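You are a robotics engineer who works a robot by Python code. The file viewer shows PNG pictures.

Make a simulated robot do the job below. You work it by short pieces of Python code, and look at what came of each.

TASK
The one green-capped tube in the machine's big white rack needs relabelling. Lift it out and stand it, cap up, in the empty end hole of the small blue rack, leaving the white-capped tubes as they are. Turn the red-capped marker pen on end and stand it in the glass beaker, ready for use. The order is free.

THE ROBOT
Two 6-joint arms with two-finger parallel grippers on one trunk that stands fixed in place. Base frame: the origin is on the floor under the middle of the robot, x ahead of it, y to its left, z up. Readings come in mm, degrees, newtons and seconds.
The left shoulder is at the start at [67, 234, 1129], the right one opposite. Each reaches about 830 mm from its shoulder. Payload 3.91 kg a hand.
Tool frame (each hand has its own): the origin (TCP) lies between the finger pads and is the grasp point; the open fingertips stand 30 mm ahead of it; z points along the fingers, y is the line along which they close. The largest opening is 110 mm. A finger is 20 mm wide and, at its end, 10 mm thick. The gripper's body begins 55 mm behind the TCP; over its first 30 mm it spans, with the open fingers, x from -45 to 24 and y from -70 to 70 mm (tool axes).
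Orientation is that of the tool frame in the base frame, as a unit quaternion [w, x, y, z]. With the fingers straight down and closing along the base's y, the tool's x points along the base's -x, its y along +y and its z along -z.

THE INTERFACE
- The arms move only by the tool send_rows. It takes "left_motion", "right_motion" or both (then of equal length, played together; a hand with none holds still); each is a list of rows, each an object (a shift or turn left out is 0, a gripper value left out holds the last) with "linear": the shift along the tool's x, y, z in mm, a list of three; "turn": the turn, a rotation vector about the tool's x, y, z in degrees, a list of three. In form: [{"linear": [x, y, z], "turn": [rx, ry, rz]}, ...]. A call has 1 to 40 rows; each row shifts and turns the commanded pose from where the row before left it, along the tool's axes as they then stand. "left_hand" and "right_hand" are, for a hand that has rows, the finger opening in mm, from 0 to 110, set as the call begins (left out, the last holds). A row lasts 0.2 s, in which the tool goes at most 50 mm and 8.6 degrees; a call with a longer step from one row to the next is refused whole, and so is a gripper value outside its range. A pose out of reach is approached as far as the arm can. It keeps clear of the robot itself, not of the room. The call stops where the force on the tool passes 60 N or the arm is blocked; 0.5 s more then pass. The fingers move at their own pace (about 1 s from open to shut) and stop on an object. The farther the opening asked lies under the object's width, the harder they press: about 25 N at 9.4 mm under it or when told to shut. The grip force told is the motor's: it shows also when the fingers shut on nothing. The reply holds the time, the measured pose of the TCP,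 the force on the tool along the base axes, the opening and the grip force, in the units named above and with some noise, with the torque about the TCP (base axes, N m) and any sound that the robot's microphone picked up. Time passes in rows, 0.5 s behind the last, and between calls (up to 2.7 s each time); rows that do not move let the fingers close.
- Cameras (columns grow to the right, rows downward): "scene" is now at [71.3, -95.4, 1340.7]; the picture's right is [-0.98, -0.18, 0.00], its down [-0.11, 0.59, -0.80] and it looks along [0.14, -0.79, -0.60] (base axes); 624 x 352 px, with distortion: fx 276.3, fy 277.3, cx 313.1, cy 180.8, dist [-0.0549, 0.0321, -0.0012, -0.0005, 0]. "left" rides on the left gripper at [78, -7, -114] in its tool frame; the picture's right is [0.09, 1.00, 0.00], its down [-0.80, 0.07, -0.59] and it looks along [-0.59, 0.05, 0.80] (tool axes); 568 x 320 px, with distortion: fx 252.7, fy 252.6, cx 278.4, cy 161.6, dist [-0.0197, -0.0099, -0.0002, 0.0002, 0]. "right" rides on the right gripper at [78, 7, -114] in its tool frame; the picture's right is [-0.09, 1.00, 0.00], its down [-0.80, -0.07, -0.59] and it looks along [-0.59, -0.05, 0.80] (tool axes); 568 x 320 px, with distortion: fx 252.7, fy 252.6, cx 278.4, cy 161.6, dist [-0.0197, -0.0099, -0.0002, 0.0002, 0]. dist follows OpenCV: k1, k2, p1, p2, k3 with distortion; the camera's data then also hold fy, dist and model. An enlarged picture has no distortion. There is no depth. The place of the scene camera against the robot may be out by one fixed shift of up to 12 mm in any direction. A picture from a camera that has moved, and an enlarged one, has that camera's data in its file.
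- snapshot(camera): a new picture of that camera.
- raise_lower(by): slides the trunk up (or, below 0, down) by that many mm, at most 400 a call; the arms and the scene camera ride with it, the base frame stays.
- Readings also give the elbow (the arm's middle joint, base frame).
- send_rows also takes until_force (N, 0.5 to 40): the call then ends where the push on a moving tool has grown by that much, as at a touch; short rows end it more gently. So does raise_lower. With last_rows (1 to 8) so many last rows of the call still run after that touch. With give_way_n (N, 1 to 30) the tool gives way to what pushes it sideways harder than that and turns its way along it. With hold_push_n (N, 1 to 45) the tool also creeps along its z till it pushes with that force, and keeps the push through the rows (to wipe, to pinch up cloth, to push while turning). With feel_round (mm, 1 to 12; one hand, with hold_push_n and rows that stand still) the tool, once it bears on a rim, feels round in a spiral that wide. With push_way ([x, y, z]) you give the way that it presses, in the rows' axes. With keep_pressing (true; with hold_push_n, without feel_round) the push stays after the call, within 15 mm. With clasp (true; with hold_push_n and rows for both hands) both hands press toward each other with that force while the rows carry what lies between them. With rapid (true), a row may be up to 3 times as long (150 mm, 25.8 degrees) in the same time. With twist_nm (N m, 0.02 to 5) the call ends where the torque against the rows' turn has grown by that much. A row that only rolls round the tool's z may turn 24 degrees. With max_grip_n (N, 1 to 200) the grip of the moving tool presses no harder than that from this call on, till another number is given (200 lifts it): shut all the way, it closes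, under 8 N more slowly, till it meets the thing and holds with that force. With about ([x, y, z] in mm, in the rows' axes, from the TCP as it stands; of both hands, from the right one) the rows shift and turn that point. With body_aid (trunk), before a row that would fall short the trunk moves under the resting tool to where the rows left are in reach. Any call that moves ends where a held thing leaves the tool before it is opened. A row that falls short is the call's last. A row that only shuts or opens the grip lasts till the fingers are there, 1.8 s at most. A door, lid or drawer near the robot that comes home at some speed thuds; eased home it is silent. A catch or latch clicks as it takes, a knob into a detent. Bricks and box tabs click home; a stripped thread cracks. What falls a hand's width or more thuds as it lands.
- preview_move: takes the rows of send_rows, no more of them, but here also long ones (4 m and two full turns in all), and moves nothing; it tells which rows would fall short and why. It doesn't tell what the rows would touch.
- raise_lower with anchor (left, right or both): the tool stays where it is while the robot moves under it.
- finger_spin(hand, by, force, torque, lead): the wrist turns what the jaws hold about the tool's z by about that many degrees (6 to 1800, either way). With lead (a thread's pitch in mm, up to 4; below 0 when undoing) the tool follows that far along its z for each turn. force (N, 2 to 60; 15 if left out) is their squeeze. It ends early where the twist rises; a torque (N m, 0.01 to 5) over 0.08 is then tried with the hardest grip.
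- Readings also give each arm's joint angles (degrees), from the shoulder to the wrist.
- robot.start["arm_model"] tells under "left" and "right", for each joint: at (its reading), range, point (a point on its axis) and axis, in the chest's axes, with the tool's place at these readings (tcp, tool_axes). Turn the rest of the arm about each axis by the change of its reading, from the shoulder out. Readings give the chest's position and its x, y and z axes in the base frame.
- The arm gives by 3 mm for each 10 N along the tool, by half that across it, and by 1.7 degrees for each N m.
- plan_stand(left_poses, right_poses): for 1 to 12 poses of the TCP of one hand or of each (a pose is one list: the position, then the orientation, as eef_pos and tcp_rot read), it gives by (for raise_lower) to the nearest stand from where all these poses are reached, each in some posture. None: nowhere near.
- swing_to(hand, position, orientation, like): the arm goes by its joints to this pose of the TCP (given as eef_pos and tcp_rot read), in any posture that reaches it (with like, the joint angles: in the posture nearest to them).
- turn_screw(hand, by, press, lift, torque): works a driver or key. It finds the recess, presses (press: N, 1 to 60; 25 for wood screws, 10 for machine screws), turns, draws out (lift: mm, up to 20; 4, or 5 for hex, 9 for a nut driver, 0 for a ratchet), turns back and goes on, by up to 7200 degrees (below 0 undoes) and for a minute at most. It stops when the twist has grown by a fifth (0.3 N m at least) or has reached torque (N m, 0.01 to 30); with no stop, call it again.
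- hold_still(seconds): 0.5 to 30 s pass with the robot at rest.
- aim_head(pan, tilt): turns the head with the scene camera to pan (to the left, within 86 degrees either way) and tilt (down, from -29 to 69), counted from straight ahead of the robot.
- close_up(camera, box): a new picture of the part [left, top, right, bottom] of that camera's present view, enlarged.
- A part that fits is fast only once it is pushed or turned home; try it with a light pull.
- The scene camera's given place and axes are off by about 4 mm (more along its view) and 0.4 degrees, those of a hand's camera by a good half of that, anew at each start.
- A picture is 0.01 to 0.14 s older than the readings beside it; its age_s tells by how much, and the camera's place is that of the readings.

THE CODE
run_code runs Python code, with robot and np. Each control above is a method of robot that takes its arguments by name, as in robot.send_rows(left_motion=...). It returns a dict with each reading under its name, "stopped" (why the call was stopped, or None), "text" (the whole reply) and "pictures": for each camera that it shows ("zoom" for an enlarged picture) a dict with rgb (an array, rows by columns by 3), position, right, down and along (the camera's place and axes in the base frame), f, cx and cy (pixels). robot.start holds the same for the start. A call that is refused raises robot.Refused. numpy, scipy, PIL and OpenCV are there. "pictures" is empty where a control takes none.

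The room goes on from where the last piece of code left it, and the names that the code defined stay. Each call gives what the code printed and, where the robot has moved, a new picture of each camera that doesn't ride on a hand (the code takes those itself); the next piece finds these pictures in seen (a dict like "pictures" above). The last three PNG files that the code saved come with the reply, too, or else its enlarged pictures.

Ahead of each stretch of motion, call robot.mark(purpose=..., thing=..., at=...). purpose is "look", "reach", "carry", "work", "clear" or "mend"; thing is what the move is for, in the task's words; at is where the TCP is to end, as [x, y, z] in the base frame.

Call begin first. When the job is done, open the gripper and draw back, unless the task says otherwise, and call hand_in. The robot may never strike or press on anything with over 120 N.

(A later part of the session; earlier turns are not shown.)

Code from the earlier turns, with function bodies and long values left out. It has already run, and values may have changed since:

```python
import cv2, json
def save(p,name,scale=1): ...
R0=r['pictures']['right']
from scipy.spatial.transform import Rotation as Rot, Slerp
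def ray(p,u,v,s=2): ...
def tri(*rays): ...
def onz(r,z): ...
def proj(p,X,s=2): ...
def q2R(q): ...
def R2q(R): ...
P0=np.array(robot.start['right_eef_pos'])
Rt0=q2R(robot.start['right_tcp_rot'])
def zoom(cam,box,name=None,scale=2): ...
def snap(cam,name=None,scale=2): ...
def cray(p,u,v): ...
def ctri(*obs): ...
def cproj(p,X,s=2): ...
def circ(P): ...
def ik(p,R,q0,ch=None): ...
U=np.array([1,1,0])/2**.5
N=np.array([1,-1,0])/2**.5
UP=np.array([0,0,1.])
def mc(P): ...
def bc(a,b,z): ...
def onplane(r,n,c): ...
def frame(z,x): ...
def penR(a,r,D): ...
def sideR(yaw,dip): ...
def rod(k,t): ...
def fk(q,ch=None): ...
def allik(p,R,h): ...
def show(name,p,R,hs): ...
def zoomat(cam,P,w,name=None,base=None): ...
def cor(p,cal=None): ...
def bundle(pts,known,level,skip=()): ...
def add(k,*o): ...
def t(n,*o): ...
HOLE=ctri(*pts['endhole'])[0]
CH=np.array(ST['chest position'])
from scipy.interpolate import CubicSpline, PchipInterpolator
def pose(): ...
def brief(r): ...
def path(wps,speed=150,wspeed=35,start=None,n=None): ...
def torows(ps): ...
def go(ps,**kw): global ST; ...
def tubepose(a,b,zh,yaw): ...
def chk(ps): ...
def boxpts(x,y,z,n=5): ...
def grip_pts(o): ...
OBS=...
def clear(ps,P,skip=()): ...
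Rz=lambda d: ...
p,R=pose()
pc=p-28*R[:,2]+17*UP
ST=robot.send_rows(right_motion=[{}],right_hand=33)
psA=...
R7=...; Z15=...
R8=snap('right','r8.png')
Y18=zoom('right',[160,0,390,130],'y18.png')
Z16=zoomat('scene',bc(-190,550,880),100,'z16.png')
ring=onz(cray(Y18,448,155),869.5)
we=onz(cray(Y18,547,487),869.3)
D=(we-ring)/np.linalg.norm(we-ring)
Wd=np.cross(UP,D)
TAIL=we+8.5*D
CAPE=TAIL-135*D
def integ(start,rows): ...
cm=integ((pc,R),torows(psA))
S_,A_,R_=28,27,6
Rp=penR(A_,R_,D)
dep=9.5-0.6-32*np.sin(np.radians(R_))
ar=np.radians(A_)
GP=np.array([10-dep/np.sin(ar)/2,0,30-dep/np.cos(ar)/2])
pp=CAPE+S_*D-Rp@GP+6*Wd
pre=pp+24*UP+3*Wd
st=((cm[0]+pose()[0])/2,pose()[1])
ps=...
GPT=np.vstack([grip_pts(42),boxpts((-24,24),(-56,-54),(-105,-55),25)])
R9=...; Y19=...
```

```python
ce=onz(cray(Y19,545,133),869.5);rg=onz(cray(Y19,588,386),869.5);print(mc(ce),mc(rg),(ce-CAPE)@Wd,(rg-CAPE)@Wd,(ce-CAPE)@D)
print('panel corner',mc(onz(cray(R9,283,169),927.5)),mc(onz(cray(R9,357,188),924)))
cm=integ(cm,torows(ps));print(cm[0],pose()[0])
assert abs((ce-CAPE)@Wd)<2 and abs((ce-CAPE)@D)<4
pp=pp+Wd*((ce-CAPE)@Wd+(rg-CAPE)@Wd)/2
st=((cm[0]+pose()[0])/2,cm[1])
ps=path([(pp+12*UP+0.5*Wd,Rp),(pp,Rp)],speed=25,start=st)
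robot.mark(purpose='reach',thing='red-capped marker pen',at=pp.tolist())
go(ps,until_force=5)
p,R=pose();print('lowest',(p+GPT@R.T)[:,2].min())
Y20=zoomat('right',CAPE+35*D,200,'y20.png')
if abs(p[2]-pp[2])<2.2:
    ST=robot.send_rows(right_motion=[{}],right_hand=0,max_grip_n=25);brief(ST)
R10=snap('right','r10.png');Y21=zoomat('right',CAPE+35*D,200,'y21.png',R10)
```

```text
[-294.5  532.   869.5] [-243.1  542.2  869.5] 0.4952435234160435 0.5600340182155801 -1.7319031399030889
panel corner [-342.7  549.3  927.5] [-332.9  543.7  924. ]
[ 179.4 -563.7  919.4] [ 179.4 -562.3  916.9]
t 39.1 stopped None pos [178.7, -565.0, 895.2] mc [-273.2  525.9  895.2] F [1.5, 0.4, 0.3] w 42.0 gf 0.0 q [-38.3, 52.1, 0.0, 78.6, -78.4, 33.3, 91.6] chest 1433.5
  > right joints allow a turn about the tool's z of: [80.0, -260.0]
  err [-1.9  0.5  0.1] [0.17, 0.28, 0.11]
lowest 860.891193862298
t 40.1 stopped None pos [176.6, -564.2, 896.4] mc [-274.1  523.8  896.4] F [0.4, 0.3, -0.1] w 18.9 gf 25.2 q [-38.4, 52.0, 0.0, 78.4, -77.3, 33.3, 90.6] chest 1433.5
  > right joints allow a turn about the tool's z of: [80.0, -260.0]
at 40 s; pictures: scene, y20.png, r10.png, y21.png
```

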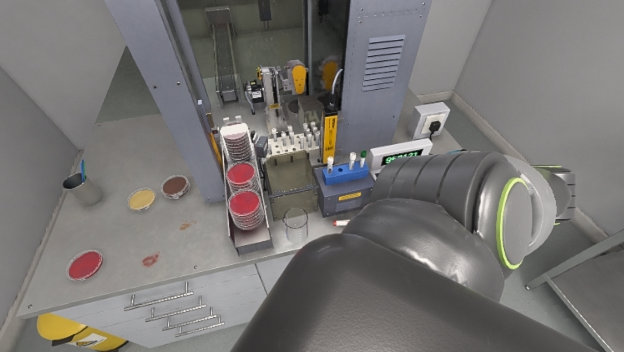

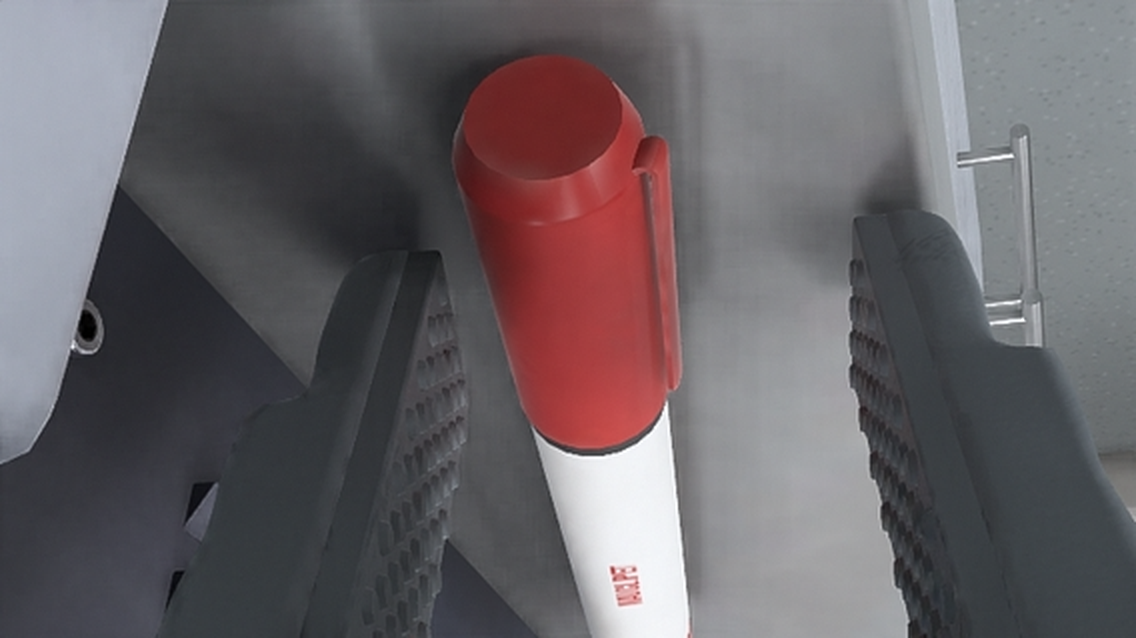

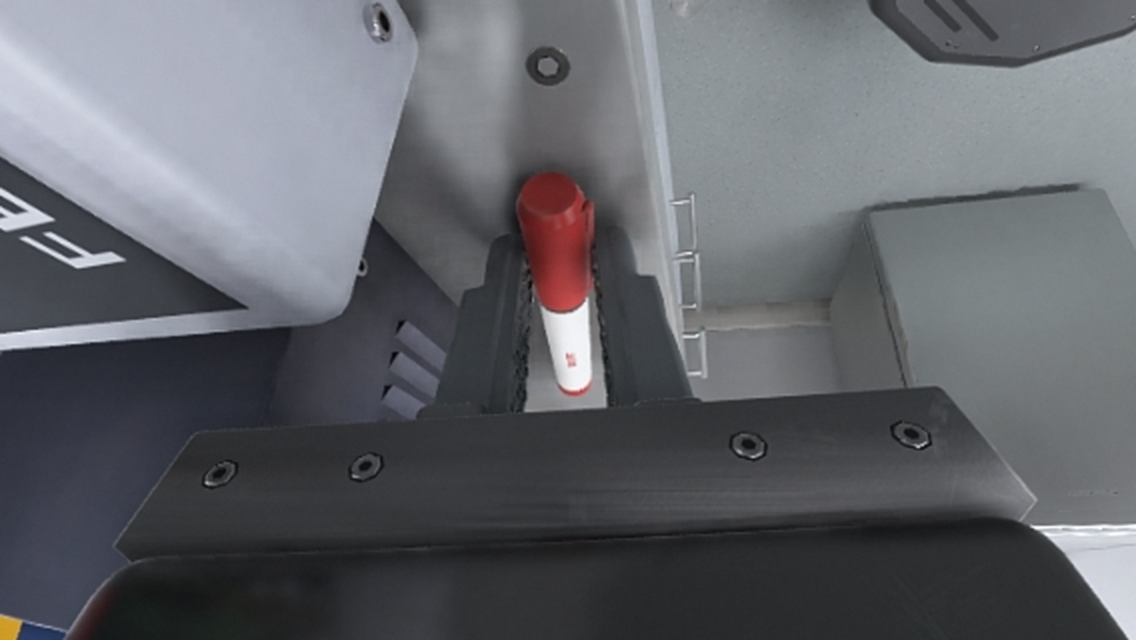

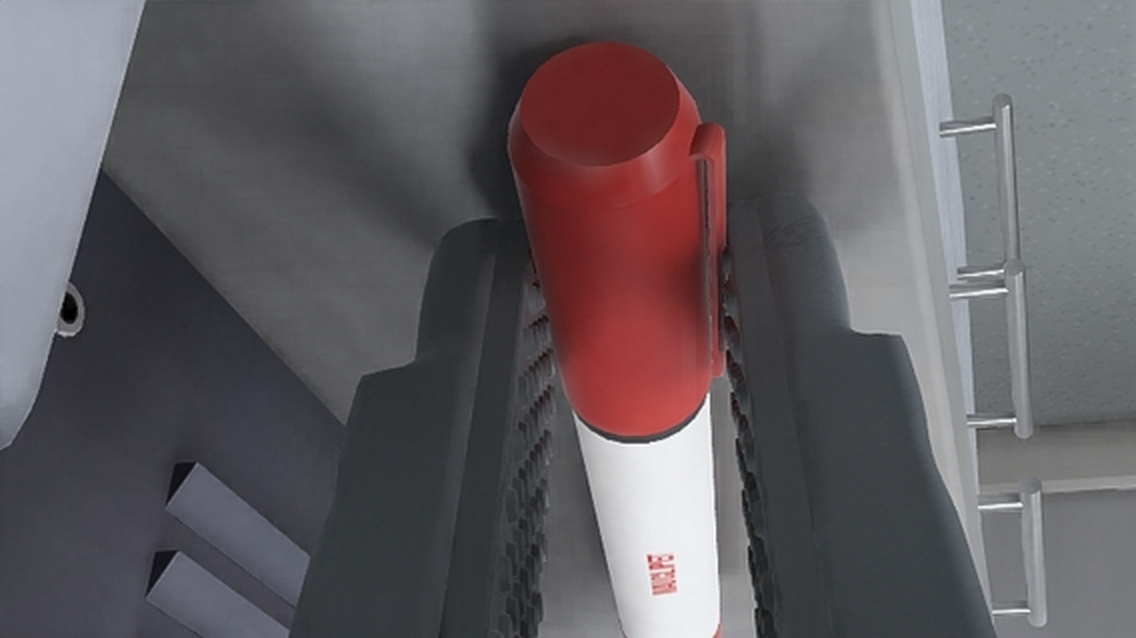

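```python
cm=integ(cm,torows(ps));print(cm[0],pose()[0])
p,R=pose()
ce=onz(cray(Y21,601,105),869.5);we=onz(cray(R10,574,380),869.3)
CEt=R.T@(ce-p);Dt=R.T@(we-ce);print('len',np.linalg.norm(Dt));Dt/=np.linalg.norm(Dt);TLt=CEt+136*Dt;print(CEt,TLt)
e2=np.cross(Dt,[0,1,0]);PEN=np.array([CEt+s*Dt+9.3*(np.cos(a)*e2+np.sin(a)*np.array([0,1,0])) for s in np.linspace(0,136,10) for a in np.linspace(0,2*np.pi,8,endpoint=False)])
BK=np.array([360.3,-417.1,863.]);YAW=30;hh=np.array([np.cos(np.radians(YAW)),np.sin(np.radians(YAW)),0])
Rr=sideR(YAW,27+10.5);pr=BK+2*hh+2*UP-Rr@TLt;ptop=BK+4*hh+108*UP-Rr@TLt
print('release',mc(pr),'top',mc(ptop),'pen dir',np.round(Rr@Dt,2).tolist())
st=((cm[0]+p)/2,cm[1]);sl=Slerp([0,1],Rot.from_matrix([st[1],Rr]));print(np.degrees(Rot.from_matrix(st[1].T@Rr).as_rotvec()))
psB=path([(st[0]+50*UP+8*U-6*N,st[1]),(bc(-205,505,1020),sl(.35).as_matrix()),(bc(-115,525,1090),sl(.82).as_matrix()),(ptop,Rr)],speed=100,wspeed=38,start=st)
print(len(psB));clear(psB[2:],grip_pts(19));clear(psB[2:],PEN)
psC=path([(pr,Rr)],speed=60,start=psB[-1]);clear(psC,grip_pts(30));chk(psB)
q=np.array(ST['right_joint angles'])
for a,b in psB+psC:
    q,e,m=ik(a,b,q,CH);print(mc(a),np.round(q),mc(a+b@TLt))
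```

```text
[ 180.5 -566.2  896.3] [ 176.6 -564.2  896.4]
len 139.80469564841795
[29.4 -3.2 15.6] [-91.3  -3.7  78.3]
release [-45.5 552.1 985.1] top [ -43.6  552.7 1091.1] pen dir [-0.15, -0.08, -0.98]
[  38.    -3.5 -169.1]
29
{'box': 15.4, 'blue': 50.7, 'tubes': 63.5, 'panel': 31.3, 'switch': 54.1, 'disp': 114.4, 'guard': 71.2, 'beaker': 102.7, 'tray': 84.2, 'bench': 24.6, 'feed': 37.6, 'screw': 17.2}
{'box': 23.3, 'blue': 77.3, 'tubes': 81.6, 'panel': 38.3, 'switch': 101.2, 'disp': 150.2, 'guard': 42.8, 'beaker': 11.4, 'tray': 59.4, 'bench': 20.9, 'feed': 74.1, 'screw': 49.0}
{'box': 28.7, 'blue': 38.1, 'tubes': 49.7, 'panel': 176.0, 'switch': 181.4, 'disp': 183.5, 'guard': 12.8, 'beaker': 0.9, 'tray': 48.5, 'bench': 98.9, 'feed': 186.2, 'screw': 119.8}
ik err 0.0 margin -282.4 max dq 71.5 end [ -33.8   66.9    0.   114.5 -446.4   20.3  317.3]
right hand would fall short: row 14, 15, 16, 17, 19, 22, 23, 24, 25, 26, 27, 28 (row 14: joint 4 at its end (1 is at the shoulder); short by 4.0 mm and 2.0 degrees; another posture of the arm reaches the last pose; with body_aid the robot looks for a place from which the rows are in reach)
[-273.4  525.9  896.4] [-38.  52.   0.  79. -78.  33.  92.] [-160.1  555.5  868.6]
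[-272.8  525.3  902.3] [-39.  53.   0.  80. -78.  32.  93.] [-159.5  554.9  874.5]
[-271.   523.5  917.9] [-42.  55.   0.  84. -78.  31.  96.] [-157.7  553.1  890.1]
[-267.7  521.2  937.1] [-45.  59.   0.  88. -78.  29. 100.] [-154.5  550.8  909.3]
[-263.7  519.1  951.3] [-47.  61.   0.  92. -79.  26. 100.] [-149.6  545.2  923.3]
[-258.4  516.8  963. ] [-50.  63.   0.  96. -81.  22.  97.] [-142.9  533.7  934. ]
[-252.   514.4  973.4] [-52.  64.   0.  99. -85.  19.  95.] [-135.9  522.2  942.6]
[-244.6  512.   982.8] [-53.  65.   0. 102. -89.  15.  94.] [-129.   510.8  949.4]
[-236.6  509.7  991.3] [-55.  66.   0. 104. -96.  13.  94.] [-122.4  499.9  954.7]
[-228.2  507.7  999.2] [ -56.   67.    0.  107. -105.   11.   96.] [-116.3  489.7  958.8]
[-219.7  506.2 1006.7] [ -56.   67.    0.  109. -116.    9.  100.] [-111.   480.6  962. ]
[-211.4  505.3 1014.1] [ -57.   68.    0.  111. -128.    7.  105.] [-106.7  472.8  964.5]
[-203.5  505.  1021.5] [ -58.   68.    0.  112. -141.    6.  112.] [-103.5  466.5  966.7]
[-196.   505.3 1029.4] [ -58.   69.    0.  113. -159.    5.  123.] [-101.5  461.7  969. ]
[-188.8  506.  1037.7] [ -59.   70.    0.  115. -183.    4.  140.] [-100.4  458.4  971.5]
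[-181.8  507.  1046.2] [ -59.   72.    0.  116. -210.    4.  161.] [-99.9 456.4 973.9]
[-174.7  508.4 1054.5] [ -60.   73.    0.  116. -233.    5.  178.] [-99.8 456.  976.3]
[-167.5  510.2 1062.5] [ -60.   75.    0.  117. -249.    6.  188.] [-99.8 457.1 978.4]
[-160.   512.2 1069.9] [ -60.   76.    0.  118. -260.    7.  193.] [-99.6 459.7 980.1]
[-152.   514.4 1076.5] [ -60.   78.    0.  118. -267.    8.  195.] [-99.  463.6 981.2]
[-143.5  517.  1082.1] [ -59.   79.    0.  118. -274.    8.  196.] [-97.7 469.  981.6]
[-134.1  519.7 1086.3] [ -58.   79.    0.  118. -282.    8.  197.] [-95.4 475.7 981.2]
[-123.9  522.6 1089.1] [ -56.   79.    0.  118. -293.    6.  201.] [-91.8 483.6 979.8]
[-112.5  525.7 1090.1] [ -53.   78.    0.  118. -321.    4.  221.] [-86.7 492.7 977.3]
[ -98.3  530.5 1090.5] [ -50.   76.    0.  117. -387.    4.  281.] [-78.2 504.3 974.8]
[ -81.5  537.1 1090.8] [ -45.   73.    0.  116. -426.    8.  312.] [-66.4 518.4 972.9]
[ -62.9  544.7 1091. ] [ -40.   71.    0.  116. -439.   14.  318.] [-52.1 534.2 971.6]
[ -48.9  550.5 1091.1] [ -36.   68.    0.  115. -444.   18.  317.] [-40.7 546.2 971.1]
[ -43.6  552.7 1091.1] [ -34.   68.    0.  115. -445.   20.  316.] [-36.3 550.7 971. ]
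[ -43.6  552.7 1091.1] [ -34.   68.    0.  115. -445.   20.  316.] [-36.3 550.7 971. ]
[ -43.6  552.6 1087.9] [ -34.   67.    0.  114. -445.   20.  316.] [-36.4 550.7 967.8]
[ -43.8  552.6 1079.3] [ -33.   64.    0.  113. -446.   22.  315.] [-36.5 550.7 959.2]
[ -44.   552.5 1067.5] [ -32.   62.    0.  111. -446.   24.  312.] [-36.7 550.6 947.4]
[ -44.2  552.5 1055.8] [ -31.   59.    0.  110. -447.   25.  310.] [-36.9 550.6 935.7]
[ -44.4  552.4 1044. ] [ -30.   56.    0.  108. -447.   27.  308.] [-37.2 550.5 923.9]
[ -44.7  552.4 1032.2] [ -29.   54.    0.  106. -446.   28.  305.] [-37.4 550.5 912.1]
[ -44.9  552.3 1020.4] [ -29.   52.    0.  104. -446.   29.  303.] [-37.6 550.4 900.3]
[ -45.1  552.3 1008.6] [ -28.   50.    0.  102. -446.   30.  300.] [-37.8 550.3 888.6]
[-45.3 552.2 996.9] [ -27.   48.    0.  100. -445.   31.  298.] [-38.  550.3 876.8]
[-45.5 552.2 988.3] [ -26.   47.    0.   99. -445.   32.  296.] [-38.2 550.2 868.2]
[-45.5 552.1 985.1] [ -26.   46.    0.   98. -445.   32.  295.] [-38.2 550.2 865. ]
at 40 s; pictures: scene
```

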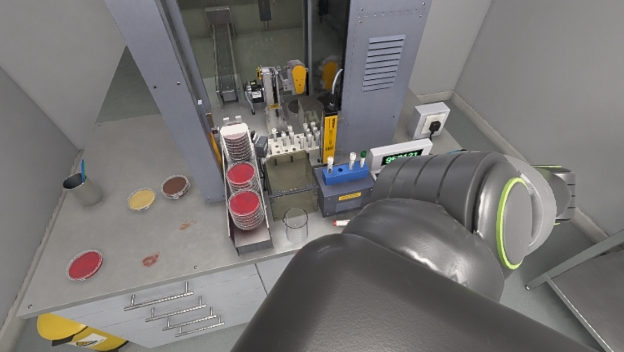

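```python
CAMOFF=Rt0.T@(np.array(R0['position'])-P0);print(CAMOFF)
p,R=pose();pcam=np.array(R10['position'])-R@CAMOFF;print(pcam,p,cm[0],np.array(Y20['position'])-R@CAMOFF)
pe=(pcam*2+p+cm[0])/4
CEt=R.T@(ce-pcam);TLt=CEt+136*Dt;print(CEt,TLt)
PEN=np.array([CEt+s*Dt+9.3*(np.cos(a)*e2+np.sin(a)*np.array([0,1,0])) for s in np.linspace(0,136,10) for a in np.linspace(0,2*np.pi,8,endpoint=False)])
pr=BK+2*hh+2*UP-Rr@TLt;ptop=BK+3*hh+110*UP-Rr@TLt
st=(pe,cm[1]);CH=np.array(ST['chest position'])
qa=ik(*st,ST['right_joint angles'],CH)[0];qb=ik(pe+42*UP+8*U-6*N,st[1],qa,CH)[0];qd=ik(ptop,Rr,[-34,68,0,115,-85,20,-44],CH)[0]
qm1=np.array([-50,67,0,103,-80,25,60.]);qm2=np.array([-45,72,0,113,-82,22,-12.])
T=np.array([0,.7,1.8,3.4,4.4]);f=PchipInterpolator(T,np.array([qa,qb,qm1,qm2,qd]))
n=28;w=np.minimum(1,np.minimum(np.arange(n)+.6,n-np.arange(n)-.4)/2.2);s=np.r_[0,np.cumsum(w)]/w.sum()*T[-1]
psB=[(fk(f(x),CH)[0],Rot.from_matrix(fk(f(x),CH)[1]).as_matrix()) for x in s]
print(max(np.linalg.norm(r['turn']) for r in torows(psB)))
clear(psB[1:],np.vstack([grip_pts(19),boxpts((-24,24),(-56,-54),(-105,-55),15)]));clear(psB[2:],PEN);chk(psB)
for (a,b),x in zip(psB,s): print(mc(a),np.round(f(x)),mc(a+b@TLt))
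```

```text
[  76.9    6.2 -111.9]
[ 177.  -566.2  895.1] [ 176.6 -564.2  896.4] [ 180.5 -566.2  896.3] [ 176.8 -563.6  898.6]
[28.  -1.5 14.6] [-92.6  -2.   77.3]
10.167825812800954
{'box': 12.2, 'blue': 49.7, 'tubes': 43.3, 'panel': 12.0, 'switch': 50.5, 'disp': 112.1, 'guard': 66.5, 'beaker': 69.9, 'tray': 85.2, 'bench': 5.5, 'feed': 23.6, 'screw': 9.2}
{'box': 20.3, 'blue': 82.2, 'tubes': 93.0, 'panel': 34.9, 'switch': 103.6, 'disp': 151.1, 'guard': 43.2, 'beaker': 0.0, 'tray': 60.7, 'bench': 10.5, 'feed': 74.2, 'screw': 58.0}
ik err 0.0 margin 16.0 max dq 8.4 end [-34.   67.4   0.  115.1 -87.3  19.9 -41.3]
every row is in reach
[-274.3  525.7  895.7] [-38.  52.   0.  79. -79.  33.  92.] [-159.9  553.6  869.3]
[-274.7  525.4  898.7] [-39.  52.   0.  79. -79.  33.  93.] [-160.7  554.7  872.2]
[-275.3  524.5  906.4] [-40.  54.   0.  81. -79.  32.  96.] [-161.9  556.2  879.8]
[-274.6  523.   916.8] [-42.  55.   0.  84. -79.  31.  99.] [-161.5  555.6  890. ]
[-271.9  521.3  926.8] [-43.  57.   0.  86. -79.  30. 100.] [-158.5  552.7  900. ]
[-267.1  519.9  936.4] [-45.  58.   0.  89. -80.  29. 101.] [-152.9  548.3  909.9]
[-260.6  518.2  946. ] [-46.  60.   0.  91. -80.  28. 100.] [-145.   540.8  919.7]
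[-253.3  515.6  955.5] [-47.  61.   0.  93. -80.  27.  95.] [-136.3  527.3  928.8]
[-245.4  512.3  964.8] [-48.  63.   0.  96. -80.  27.  89.] [-128.1  509.5  936.6]
[-237.   508.7  973.5] [-49.  64.   0.  98. -80.  26.  81.] [-121.8  489.7  942.9]
[-228.1  505.4  981.6] [-50.  65.   0. 100. -80.  26.  73.] [-117.7  470.5  947.6]
[-218.9  503.   988.8] [-50.  66.   0. 102. -80.  25.  65.] [-115.2  454.4  950.9]
[-209.4  502.2  995.2] [-50.  67.   0. 104. -80.  25.  57.] [-113.   442.9  953.3]
[-199.5  502.1 1001.6] [-50.  68.   0. 105. -80.  24.  50.] [-111.8  433.8  954.7]
[-189.3  502.5 1008. ] [-50.  69.   0. 106. -80.  24.  42.] [-111.9  426.6  955.1]
[-179.   503.3 1014.5] [-49.  70.   0. 108. -80.  24.  34.] [-112.9  422.   954.6]
[-168.7  504.4 1020.9] [-49.  70.   0. 109. -81.  24.  26.] [-114.5  420.4  953.4]
[-158.5  505.9 1027.2] [-48.  71.   0. 110. -81.  23.  18.] [-116.1  421.8  951.8]
[-148.5  507.6 1033.4] [-47.  71.   0. 111. -81.  23.  10.] [-117.1  426.1  950.1]
[-138.9  509.6 1039.2] [-47.  72.   0. 112. -81.  23.   2.] [-117.3  433.   948.5]
[-129.8  512.  1044.8] [-46.  72.   0. 112. -82.  22.  -5.] [-116.2  442.   947.4]
[-121.2  514.6 1049.8] [-45.  72.   0. 113. -82.  22. -11.] [-113.7  452.3  946.8]
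[-111.9  518.2 1055. ] [-44.  72.   0. 113. -82.  22. -17.] [-108.6  464.2  947.1]
[-100.2  523.1 1061.1] [-43.  71.   0. 114. -83.  21. -23.] [-99.5 478.8 948.9]
[ -86.9  529.1 1068.1] [-41.  71.   0. 114. -84.  21. -28.] [-86.9 495.3 952.3]
[ -72.4  536.  1076. ] [-39.  70.   0. 115. -85.  21. -33.] [-71.8 513.2 957.5]
[ -57.5  543.4 1084.6] [-36.  69.   0. 115. -86.  20. -37.] [-54.9 531.8 964.5]
[ -46.6  549.  1091.1] [-35.  68.   0. 115. -87.  20. -40.] [-42.1 545.4 970.5]
[ -42.5  551.2 1093.5] [-34.  67.   0. 115. -87.  20. -41.] [-37.3 550.5 973. ]
at 40 s; pictures: scene
```

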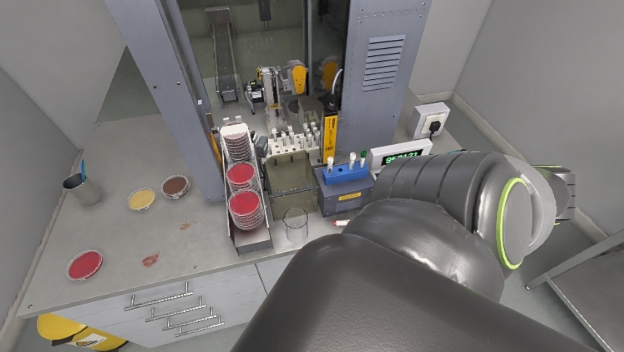

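```python
ptop=BK+3*hh+114*UP-Rr@TLt;qd=ik(ptop,Rr,qd,CH)[0]
qm1=np.array([-51,68,0,105,-80,25,60.]);qm2=np.array([-49,79,0,117.5,-84,21,-10.])
f=PchipInterpolator(T,np.array([qa,qb,qm1,qm2,qd]))
n=34;w=np.minimum(1,np.minimum(np.arange(n)+.6,n-np.arange(n)-.4)/2.2);s=np.r_[0,np.cumsum(w)]/w.sum()*T[-1]
psB=[(fk(f(x),CH)[0],Rot.from_matrix(fk(f(x),CH)[1]).as_matrix()) for x in s]
mt=max(np.linalg.norm(r['turn']) for r in torows(psB));print(mt)
clear(psB[1:],np.vstack([grip_pts(19),boxpts((-24,24),(-56,-54),(-105,-55),15)]));clear(psB[2:],PEN)
tl=np.array([a+b@TLt for a,b in psB]);low=tl[np.linalg.norm(tl[:,:2]-BK[:2],axis=1)<70,2].min();print('lowest foot near beaker',low)
if chk(psB) and mt<8.6 and low>968:
    robot.mark(purpose='carry',thing='red-capped marker pen',at=pr.tolist())
    go(psB);cm=integ(cm,torows(psB))
    R11=snap('right','r11.png');Z17=zoomat('scene',BK+110*UP,150,'z17.png')
```

```text
8.474358196894254
{'box': 12.1, 'blue': 49.6, 'tubes': 50.9, 'panel': 11.5, 'switch': 50.4, 'disp': 112.0, 'guard': 76.1, 'beaker': 82.0, 'tray': 88.1, 'bench': 4.9, 'feed': 23.5, 'screw': 9.1}
{'box': 19.8, 'blue': 89.7, 'tubes': 106.1, 'panel': 34.8, 'switch': 103.4, 'disp': 150.6, 'guard': 43.8, 'beaker': 5.7, 'tray': 61.4, 'bench': 8.3, 'feed': 73.8, 'screw': 61.8}
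lowest foot near beaker 966.3573185151157
ik err 0.0 margin 15.0 max dq 6.8 end [-34.5  68.6   0.  115.6 -87.   19.  -40.7]
every row is in reach
at 40 s; pictures: scene
```

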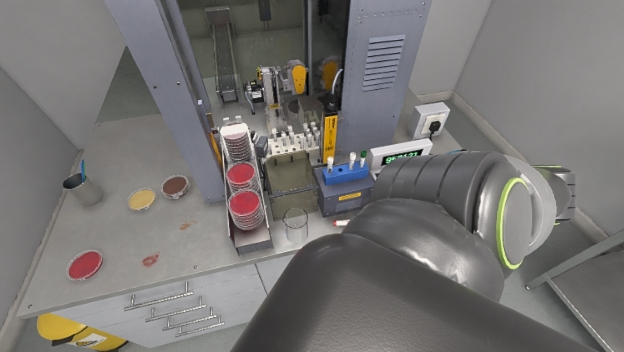

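```python
qm2=np.array([-49,81,0,119,-84,21,-10.])
f=PchipInterpolator(T,np.array([qa,qb,qm1,qm2,qd]))
psB=[(fk(f(x),CH)[0],Rot.from_matrix(fk(f(x),CH)[1]).as_matrix()) for x in s]
mt=max(np.linalg.norm(r['turn']) for r in torows(psB));print(mt)
clear(psB[1:],np.vstack([grip_pts(19),boxpts((-24,24),(-56,-54),(-105,-55),15)]));clear(psB[2:],PEN)
tl=np.array([a+b@TLt for a,b in psB]);low=tl[np.linalg.norm(tl[:,:2]-BK[:2],axis=1)<70,2].min();print('lowest foot near beaker',low)
if chk(psB) and mt<8.6 and low>970:
    robot.mark(purpose='carry',thing='red-capped marker pen',at=pr.tolist())
    go(psB);cm=integ(cm,torows(psB))
    R11=snap('right','r11.png');Z17=zoomat('scene',BK+110*UP,150,'z17.png')
```

```text
8.69167634905607
{'box': 12.1, 'blue': 49.6, 'tubes': 51.0, 'panel': 11.5, 'switch': 50.4, 'disp': 112.0, 'guard': 77.7, 'beaker': 82.6, 'tray': 88.1, 'bench': 4.9, 'feed': 23.5, 'screw': 9.1}
{'box': 19.8, 'blue': 89.7, 'tubes': 106.1, 'panel': 34.8, 'switch': 103.4, 'disp': 150.6, 'guard': 43.8, 'beaker': 9.3, 'tray': 61.4, 'bench': 8.3, 'feed': 73.8, 'screw': 62.0}
lowest foot near beaker 969.9779863887983
ik err 0.0 margin 15.0 max dq 6.8 end [-34.5  68.6   0.  115.6 -87.   19.  -40.7]
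every row is in reach
at 40 s; pictures: scene
```

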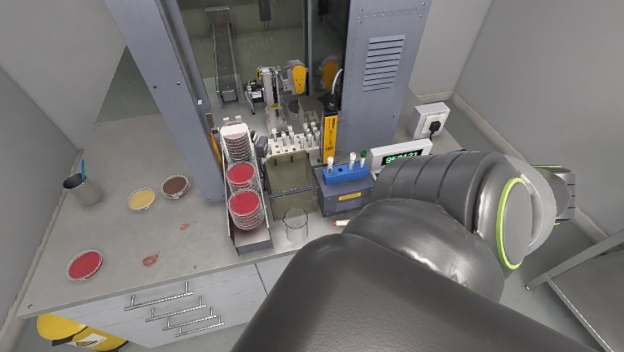

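```python
qm2=np.array([-49,82.5,0,119.5,-84,21,-10.])
f=PchipInterpolator(T,np.array([qa,qb,qm1,qm2,qd]))
n=36;w=np.minimum(1,np.minimum(np.arange(n)+.6,n-np.arange(n)-.4)/2.2);s=np.r_[0,np.cumsum(w)]/w.sum()*T[-1]
psB=[(fk(f(x),CH)[0],Rot.from_matrix(fk(f(x),CH)[1]).as_matrix()) for x in s]
mt=max(np.linalg.norm(r['turn']) for r in torows(psB));print(mt)
clear(psB[2:],PEN)
tl=np.array([a+b@TLt for a,b in psB]);low=tl[np.linalg.norm(tl[:,:2]-BK[:2],axis=1)<70,2].min();print('lowest foot near beaker',low)
if chk(psB) and mt<8.6 and low>970:
    robot.mark(purpose='carry',thing='red-capped marker pen',at=pr.tolist())
    go(psB);cm=integ(cm,torows(psB))
    R11=snap('right','r11.png');Z17=zoomat('scene',BK+110*UP,150,'z17.png');Y22=zoomat('right',BK+92*UP,180,'y22.png',R11)
```

```text
8.335515736223847
{'box': 19.8, 'blue': 89.4, 'tubes': 105.6, 'panel': 34.8, 'switch': 103.3, 'disp': 150.5, 'guard': 43.8, 'beaker': 11.4, 'tray': 61.4, 'bench': 7.8, 'feed': 73.9, 'screw': 62.2}
lowest foot near beaker 972.0485624880514
ik err 0.0 margin 15.0 max dq 6.4 end [-34.5  68.6   0.  115.6 -87.   19.  -40.7]
every row is in reach
t 47.8 stopped None pos [362.4, -419.9, 1096.0] mc [ -40.7  553.2 1096. ] F [-0.1, 0.2, -0.5] w 18.9 gf 25.2 q [-34.6, 68.9, 0.0, 115.5, -85.0, 18.6, -42.2] chest 1432.9
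  > right joints allow a turn about the tool's z of: [210.0, -130.0]
  err [ 2.8 -0.1 -1.5] [0.55, -0.06, -0.15]
at 48 s; pictures: scene, r11.png, z17.png, y22.png
```

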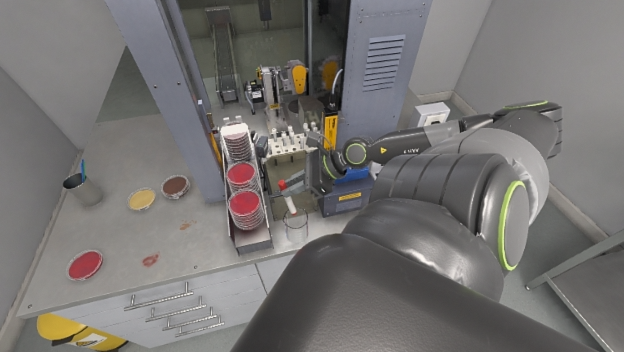

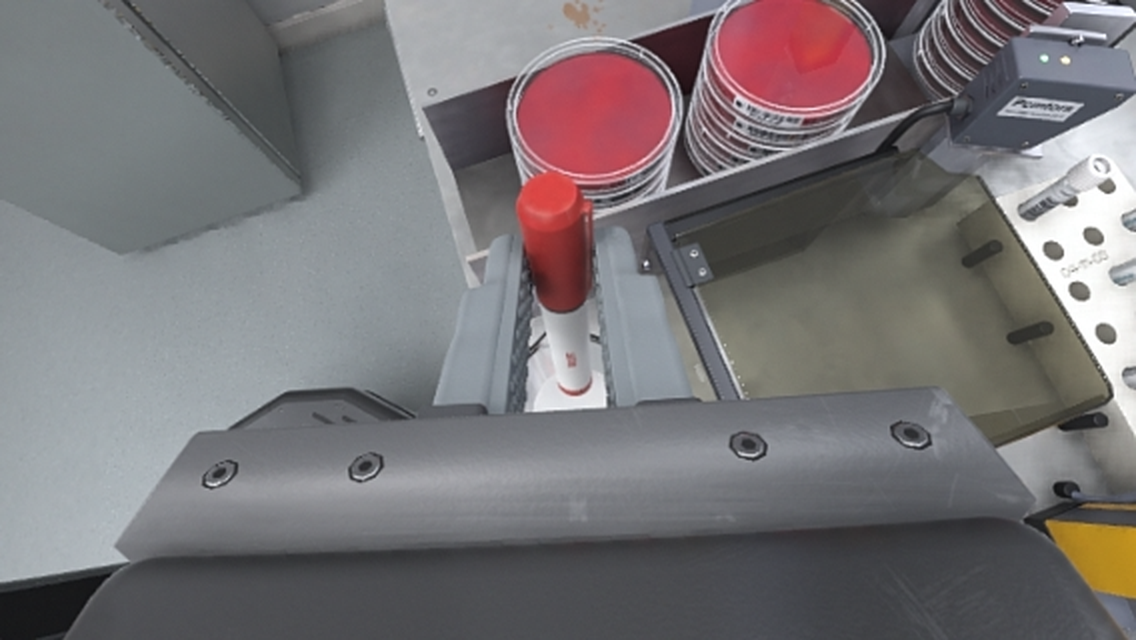

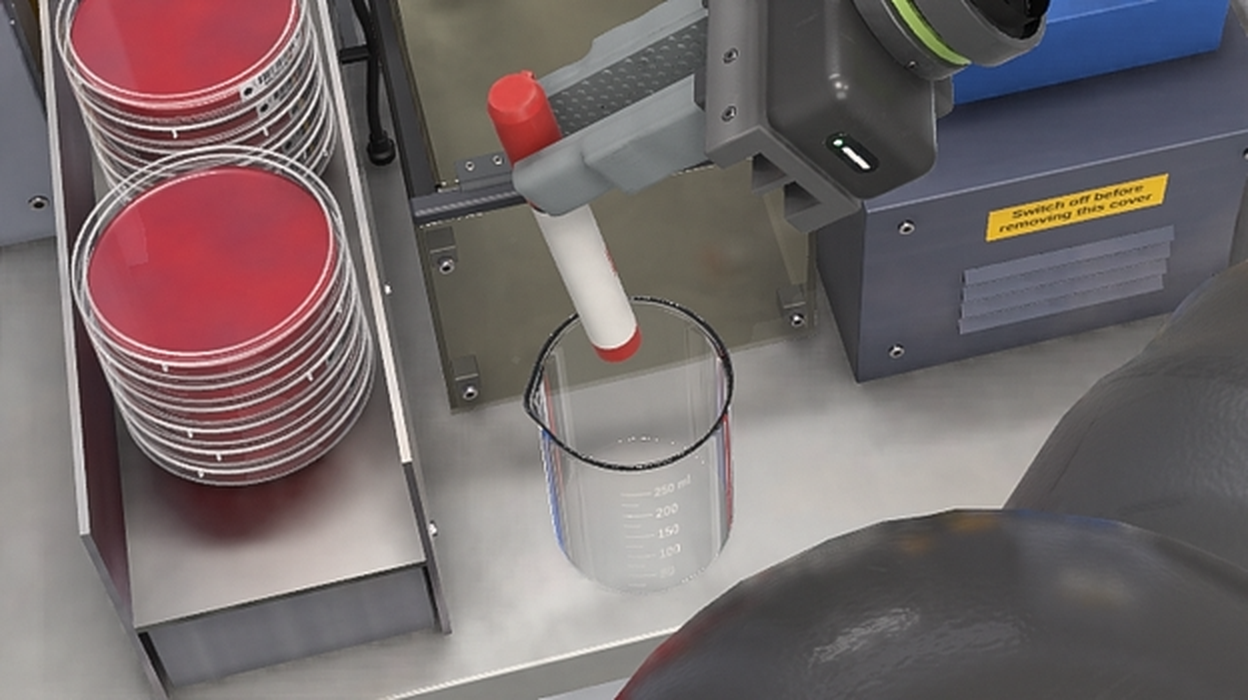

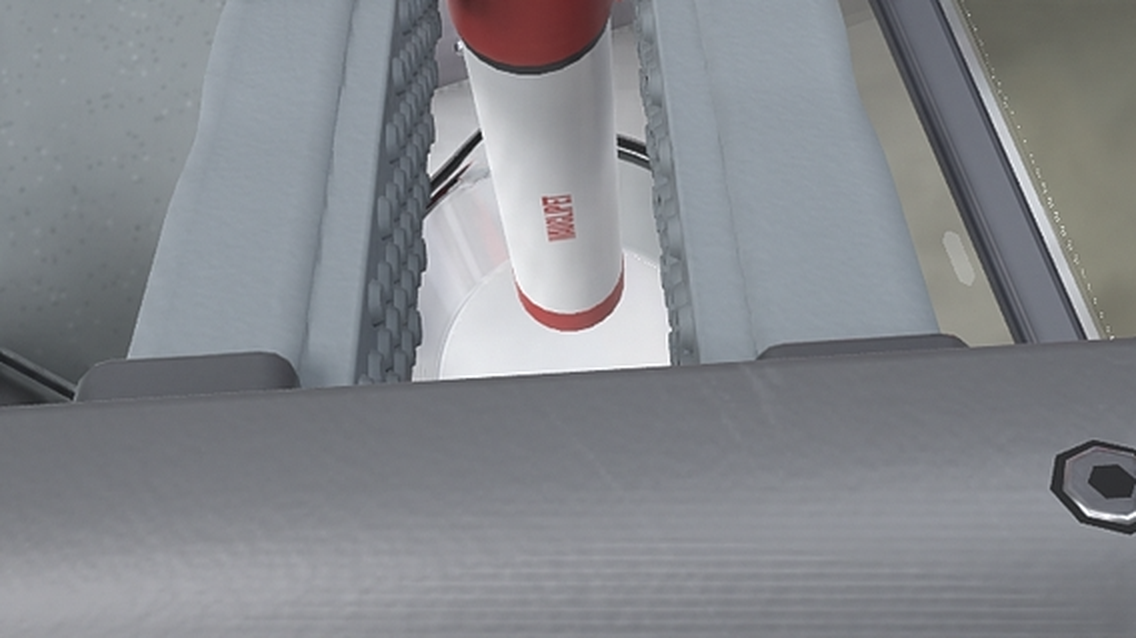

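```python
foot=t('foot',(Z17,618,340),(Y22,571,284));top=t('top',(Z17,513,92),(R11,550,192));p,R=pose();print('model',mc(p+R@TLt),mc(p+R@CEt),np.linalg.norm(top-foot))
c,rad=circ([onz(cray(Z17,*a),955) for a in [(650,299),(708,328),(731,380),(705,440),(635,468),(555,335)]]);print(c,rad)
assert np.linalg.norm(c-BK[:2])<3 and np.linalg.norm(foot-(p+R@TLt))<7
ft=(foot+p+R@TLt)/2;dv=BK+1.5*hh+2*UP-ft;print(dv)
robot.mark(purpose='carry',thing='red-capped marker pen',at=(p+dv).tolist())
ps=path([(p+dv*[1,1,0.4],R),(p+dv+9*UP,R)],speed=85)
assert chk(ps)
go(ps)
if ST['stopped'] is None and np.linalg.norm(ST['right_ft_force'])<3.5:
    e=ps[-1][0];go([(e-z*UP,R) for z in (0,2.5,4.5,6,7.5,8.7,9.8,10.8)],until_force=3.5)
R12=snap('right','r12.png');Z18=zoomat('scene',BK+70*UP,130,'z18.png')
p,R=pose();print('foot',mc(p+R@TLt),'lowest finger',(p+grip_pts(30)@R.T)[:,2].min())
```

```text
foot [-37.4 552.3 978.5] [0.7, 0.7]
top [ -12.9  559.4 1111.1] [0.3, 0.3]
model [-34.5 551.8 975.5] [ -12.7  559.3 1109.5] 135.0021264024454
[ 360.5 -417.3] 34.7
[  -3.3   -0.6 -112. ]
ik err 0.0 margin 28.7 max dq 3.5 end [-26.6  46.6   0.   99.6 -85.6  31.5 -62.9]
every row is in reach
t 50.0 stopped None pos [358.4, -419.1, 993.7] mc [-42.9 549.8 993.7] F [-1.0, -0.4, -0.1] w 18.9 gf 24.8 q [-26.9, 47.0, 0.0, 99.7, -85.1, 31.3, -63.3] chest 1432.9
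  > right joints allow a turn about the tool's z of: [230.0, -110.0]
  err [-0.7  1.4  0.7] [0.0, -0.0, 0.0]
t 51.7 stopped stopped in row 6 (right hand): the force on the tool changed by as much as was asked; the commanded pose now lies on the row's line, as far along as the tool got pos [357.8, -421.0, 985.4] mc [-44.7 550.7 985.4] F [0.6, 0.8, 0.8] w 18.9 gf 25.3 q [-26.5, 45.8, 0.0, 98.2, -84.4, 31.8, -65.3] chest 1433.5
  > right joints allow a turn about the tool's z of: [230.0, -100.0]
  > stopped in row 6 (right hand): the force on the tool changed by as much as was asked; the commanded pose now lies on the row's line, as far along as the tool got
  err [-1.3 -0.5  3.2] [0.04, -0.15, 0.01]
foot [-38.2 549.5 864.9] lowest finger 959.1647200072036
at 52 s; pictures: scene, r12.png, z18.png
```

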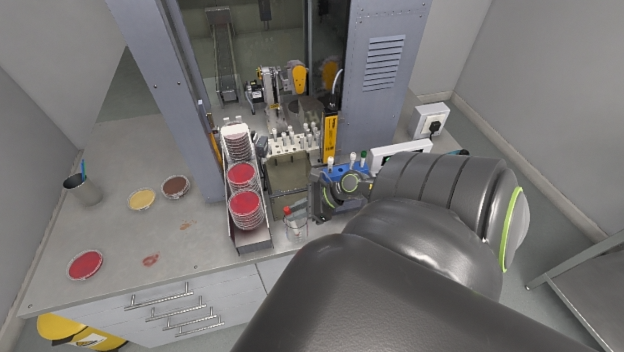

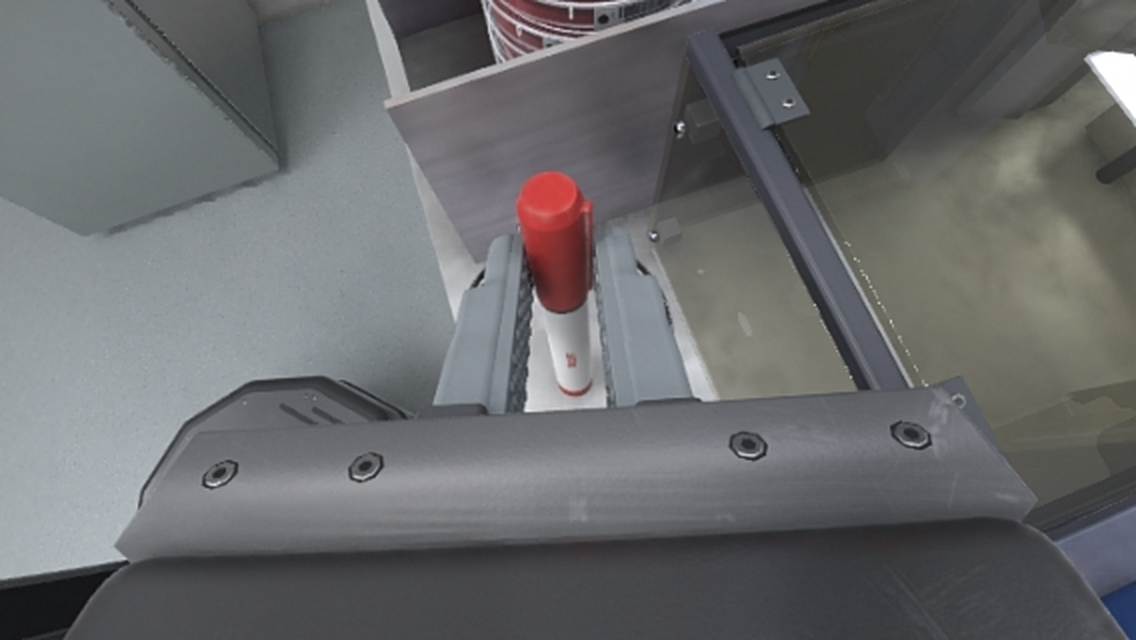

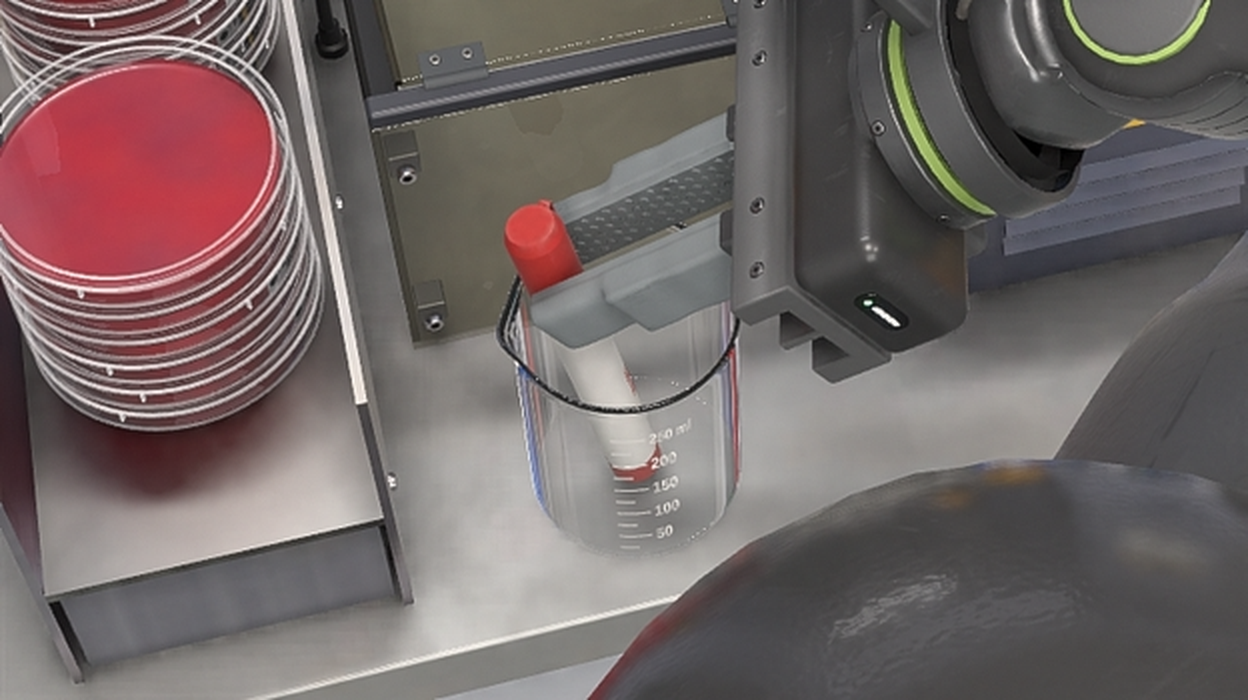

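```python
p,R=pose();pend=bc(-95,500,1075);Re=sideR(25,52)
ps=path([(p-38*R[:,2]+8*UP,R),(pend,Re)],speed=110,wspeed=30)
clear(ps[2:],grip_pts(34));assert chk(ps)
robot.mark(purpose='clear',thing='red-capped marker pen',at=pend.tolist())
ST=robot.send_rows(right_motion=[{}],right_hand=34);brief(ST)
assert ST['right_grip_width']>30
go(ps)
R13=snap('right','r13.png');Z19=zoomat('scene',BK+70*UP,130,'z19.png');Z20=zoomat('scene',bc(-150,740,1000),170,'z20.png')
```

```text
{'box': 35.9, 'blue': 38.0, 'tubes': 49.2, 'panel': 175.8, 'switch': 181.7, 'disp': 183.9, 'guard': 20.9, 'beaker': 15.0, 'tray': 63.0, 'bench': 113.0, 'feed': 186.8, 'screw': 120.4}
ik err 0.0 margin 19.3 max dq 20.1 end [ -46.7   74.6    0.   124.3 -126.6   20.8    2. ]
every row is in reach
t 52.4 stopped None pos [357.8, -421.4, 985.2] mc [-45.  551.  985.2] F [-0.1, -0.2, 1.0] w 33.9 gf 0.2 q [-26.5, 45.9, 0.0, 98.2, -84.5, 31.8, -65.3] chest 1433.5
  > right joints allow a turn about the tool's z of: [230.0, -100.0]
t 55.0 stopped None pos [287.1, -422.6, 1077.1] mc [ -95.8  501.8 1077.1] F [0.2, 0.9, -0.1] w 33.9 gf 0.0 q [-47.7, 76.3, 0.0, 124.8, -129.3, 19.6, 5.3] chest 1433.5
  > right joints allow a turn about the tool's z of: [160.0, -170.0]
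  err [ 0.7 -1.9  2.1] [-0.53, 0.08, 0.25]
at 55 s; pictures: scene, r13.png, z19.png, z20.png
```

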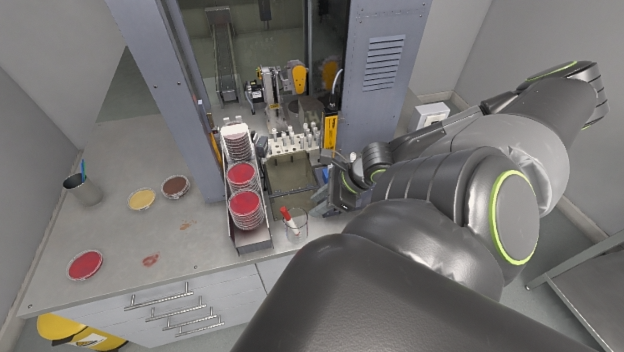

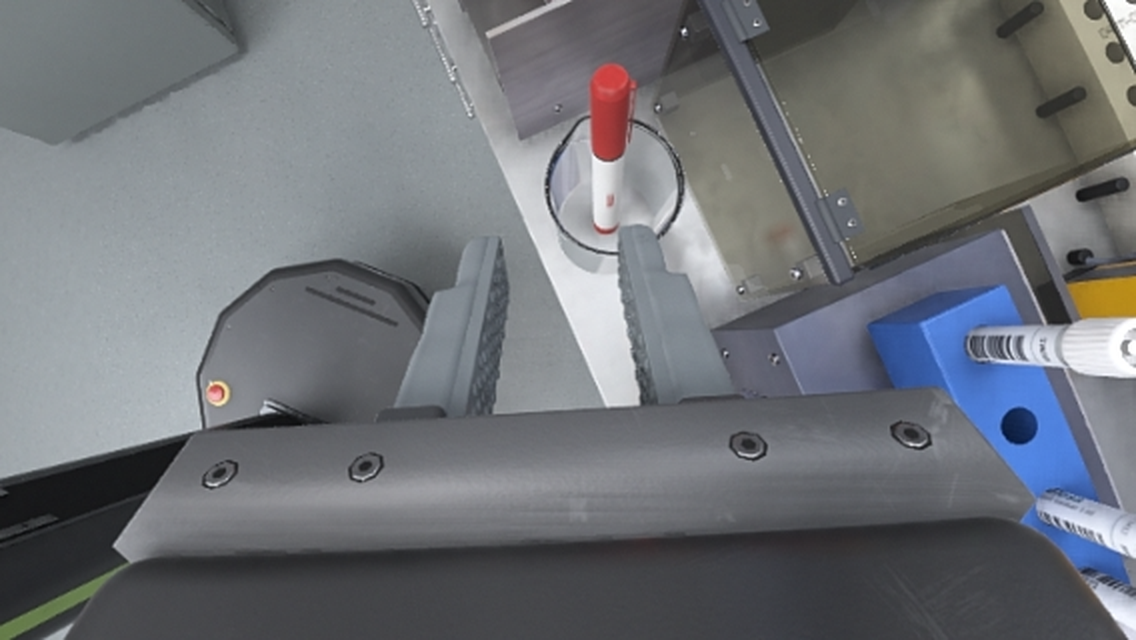

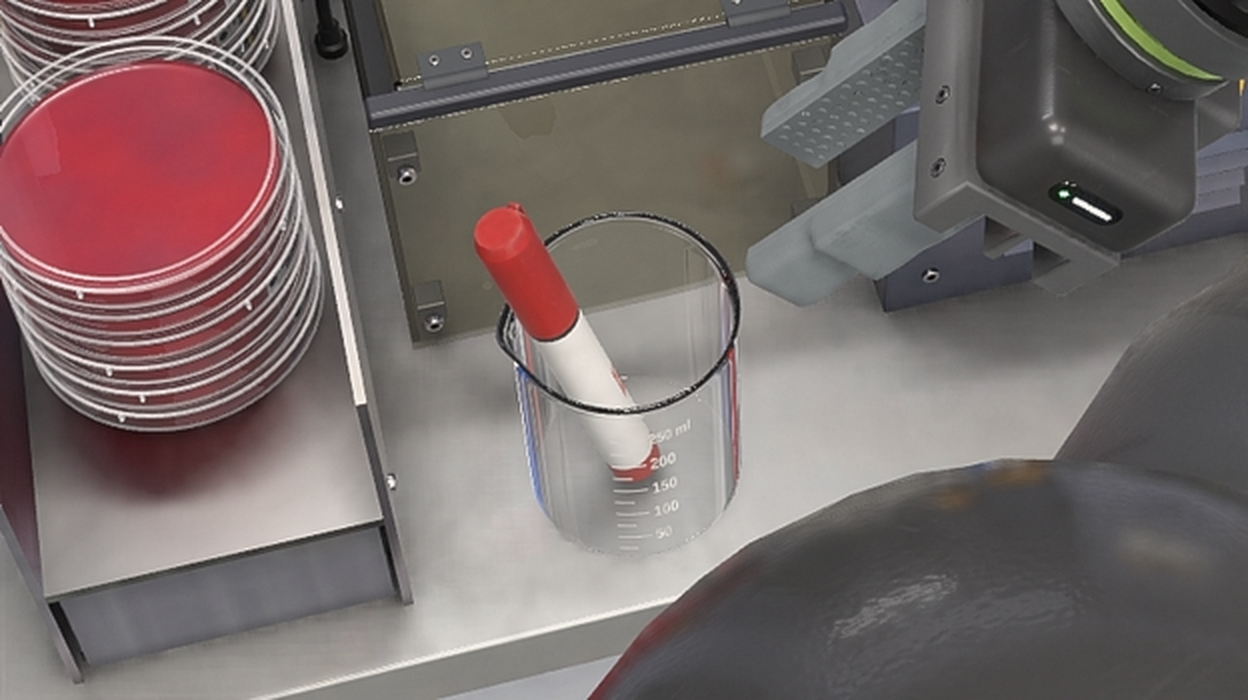

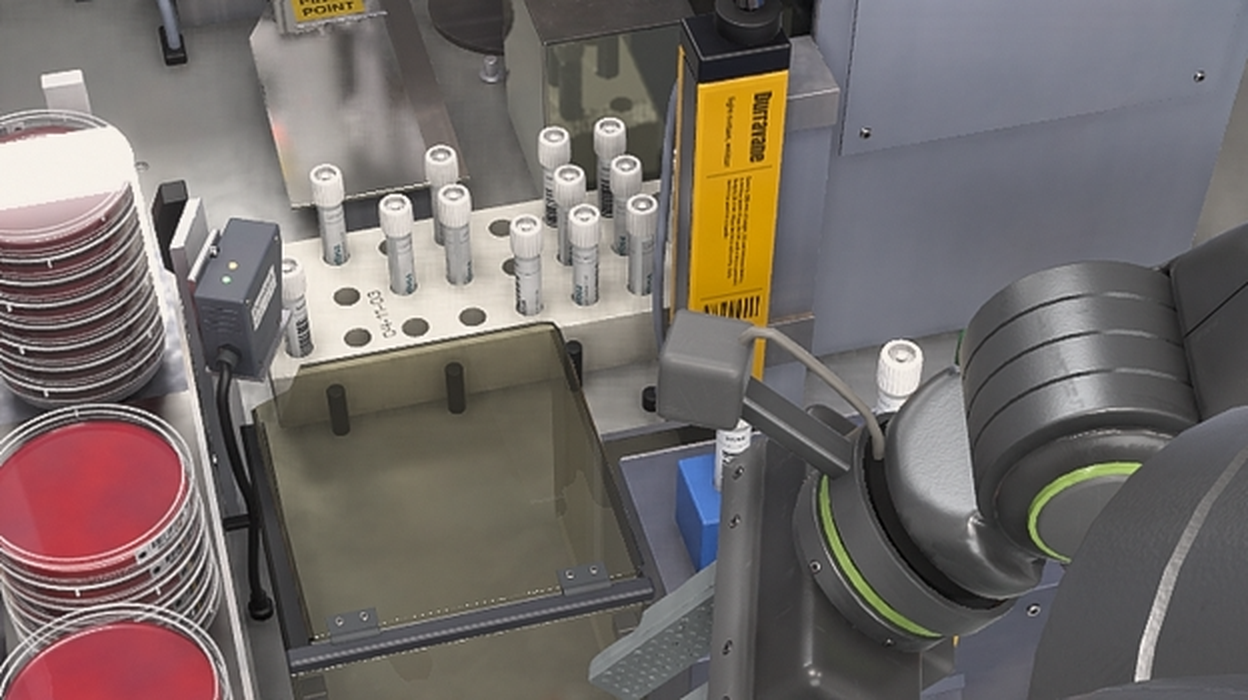

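```python
Z21=zoomat('scene',BK+70*UP,130,'z21.png')
print('change',np.abs(cv2.GaussianBlur(Z21['rgb'].astype(np.float32),(7,7),0)-cv2.GaussianBlur(Z19['rgb'].astype(np.float32),(7,7),0)).mean(2)[90:260,220:360].max())
a=t('top',(Z19,499,236),(R13,611,79));b=t('foot',(Z19,636,460),(R13,605,222));print('lean',np.degrees(np.arccos((a-b)[2]/np.linalg.norm(a-b))))
Z22=zoomat('scene',HOLE+40*UP,104,'z22.png')
```

```text
change 0.95564777
top [ -6.6 560.5 993.8] [0.9, 0.9]
foot [-39.4 550.2 865.5] [0.7, 0.7]
lean 14.999142966711432
at 55 s; pictures: z21.png, z22.png
```

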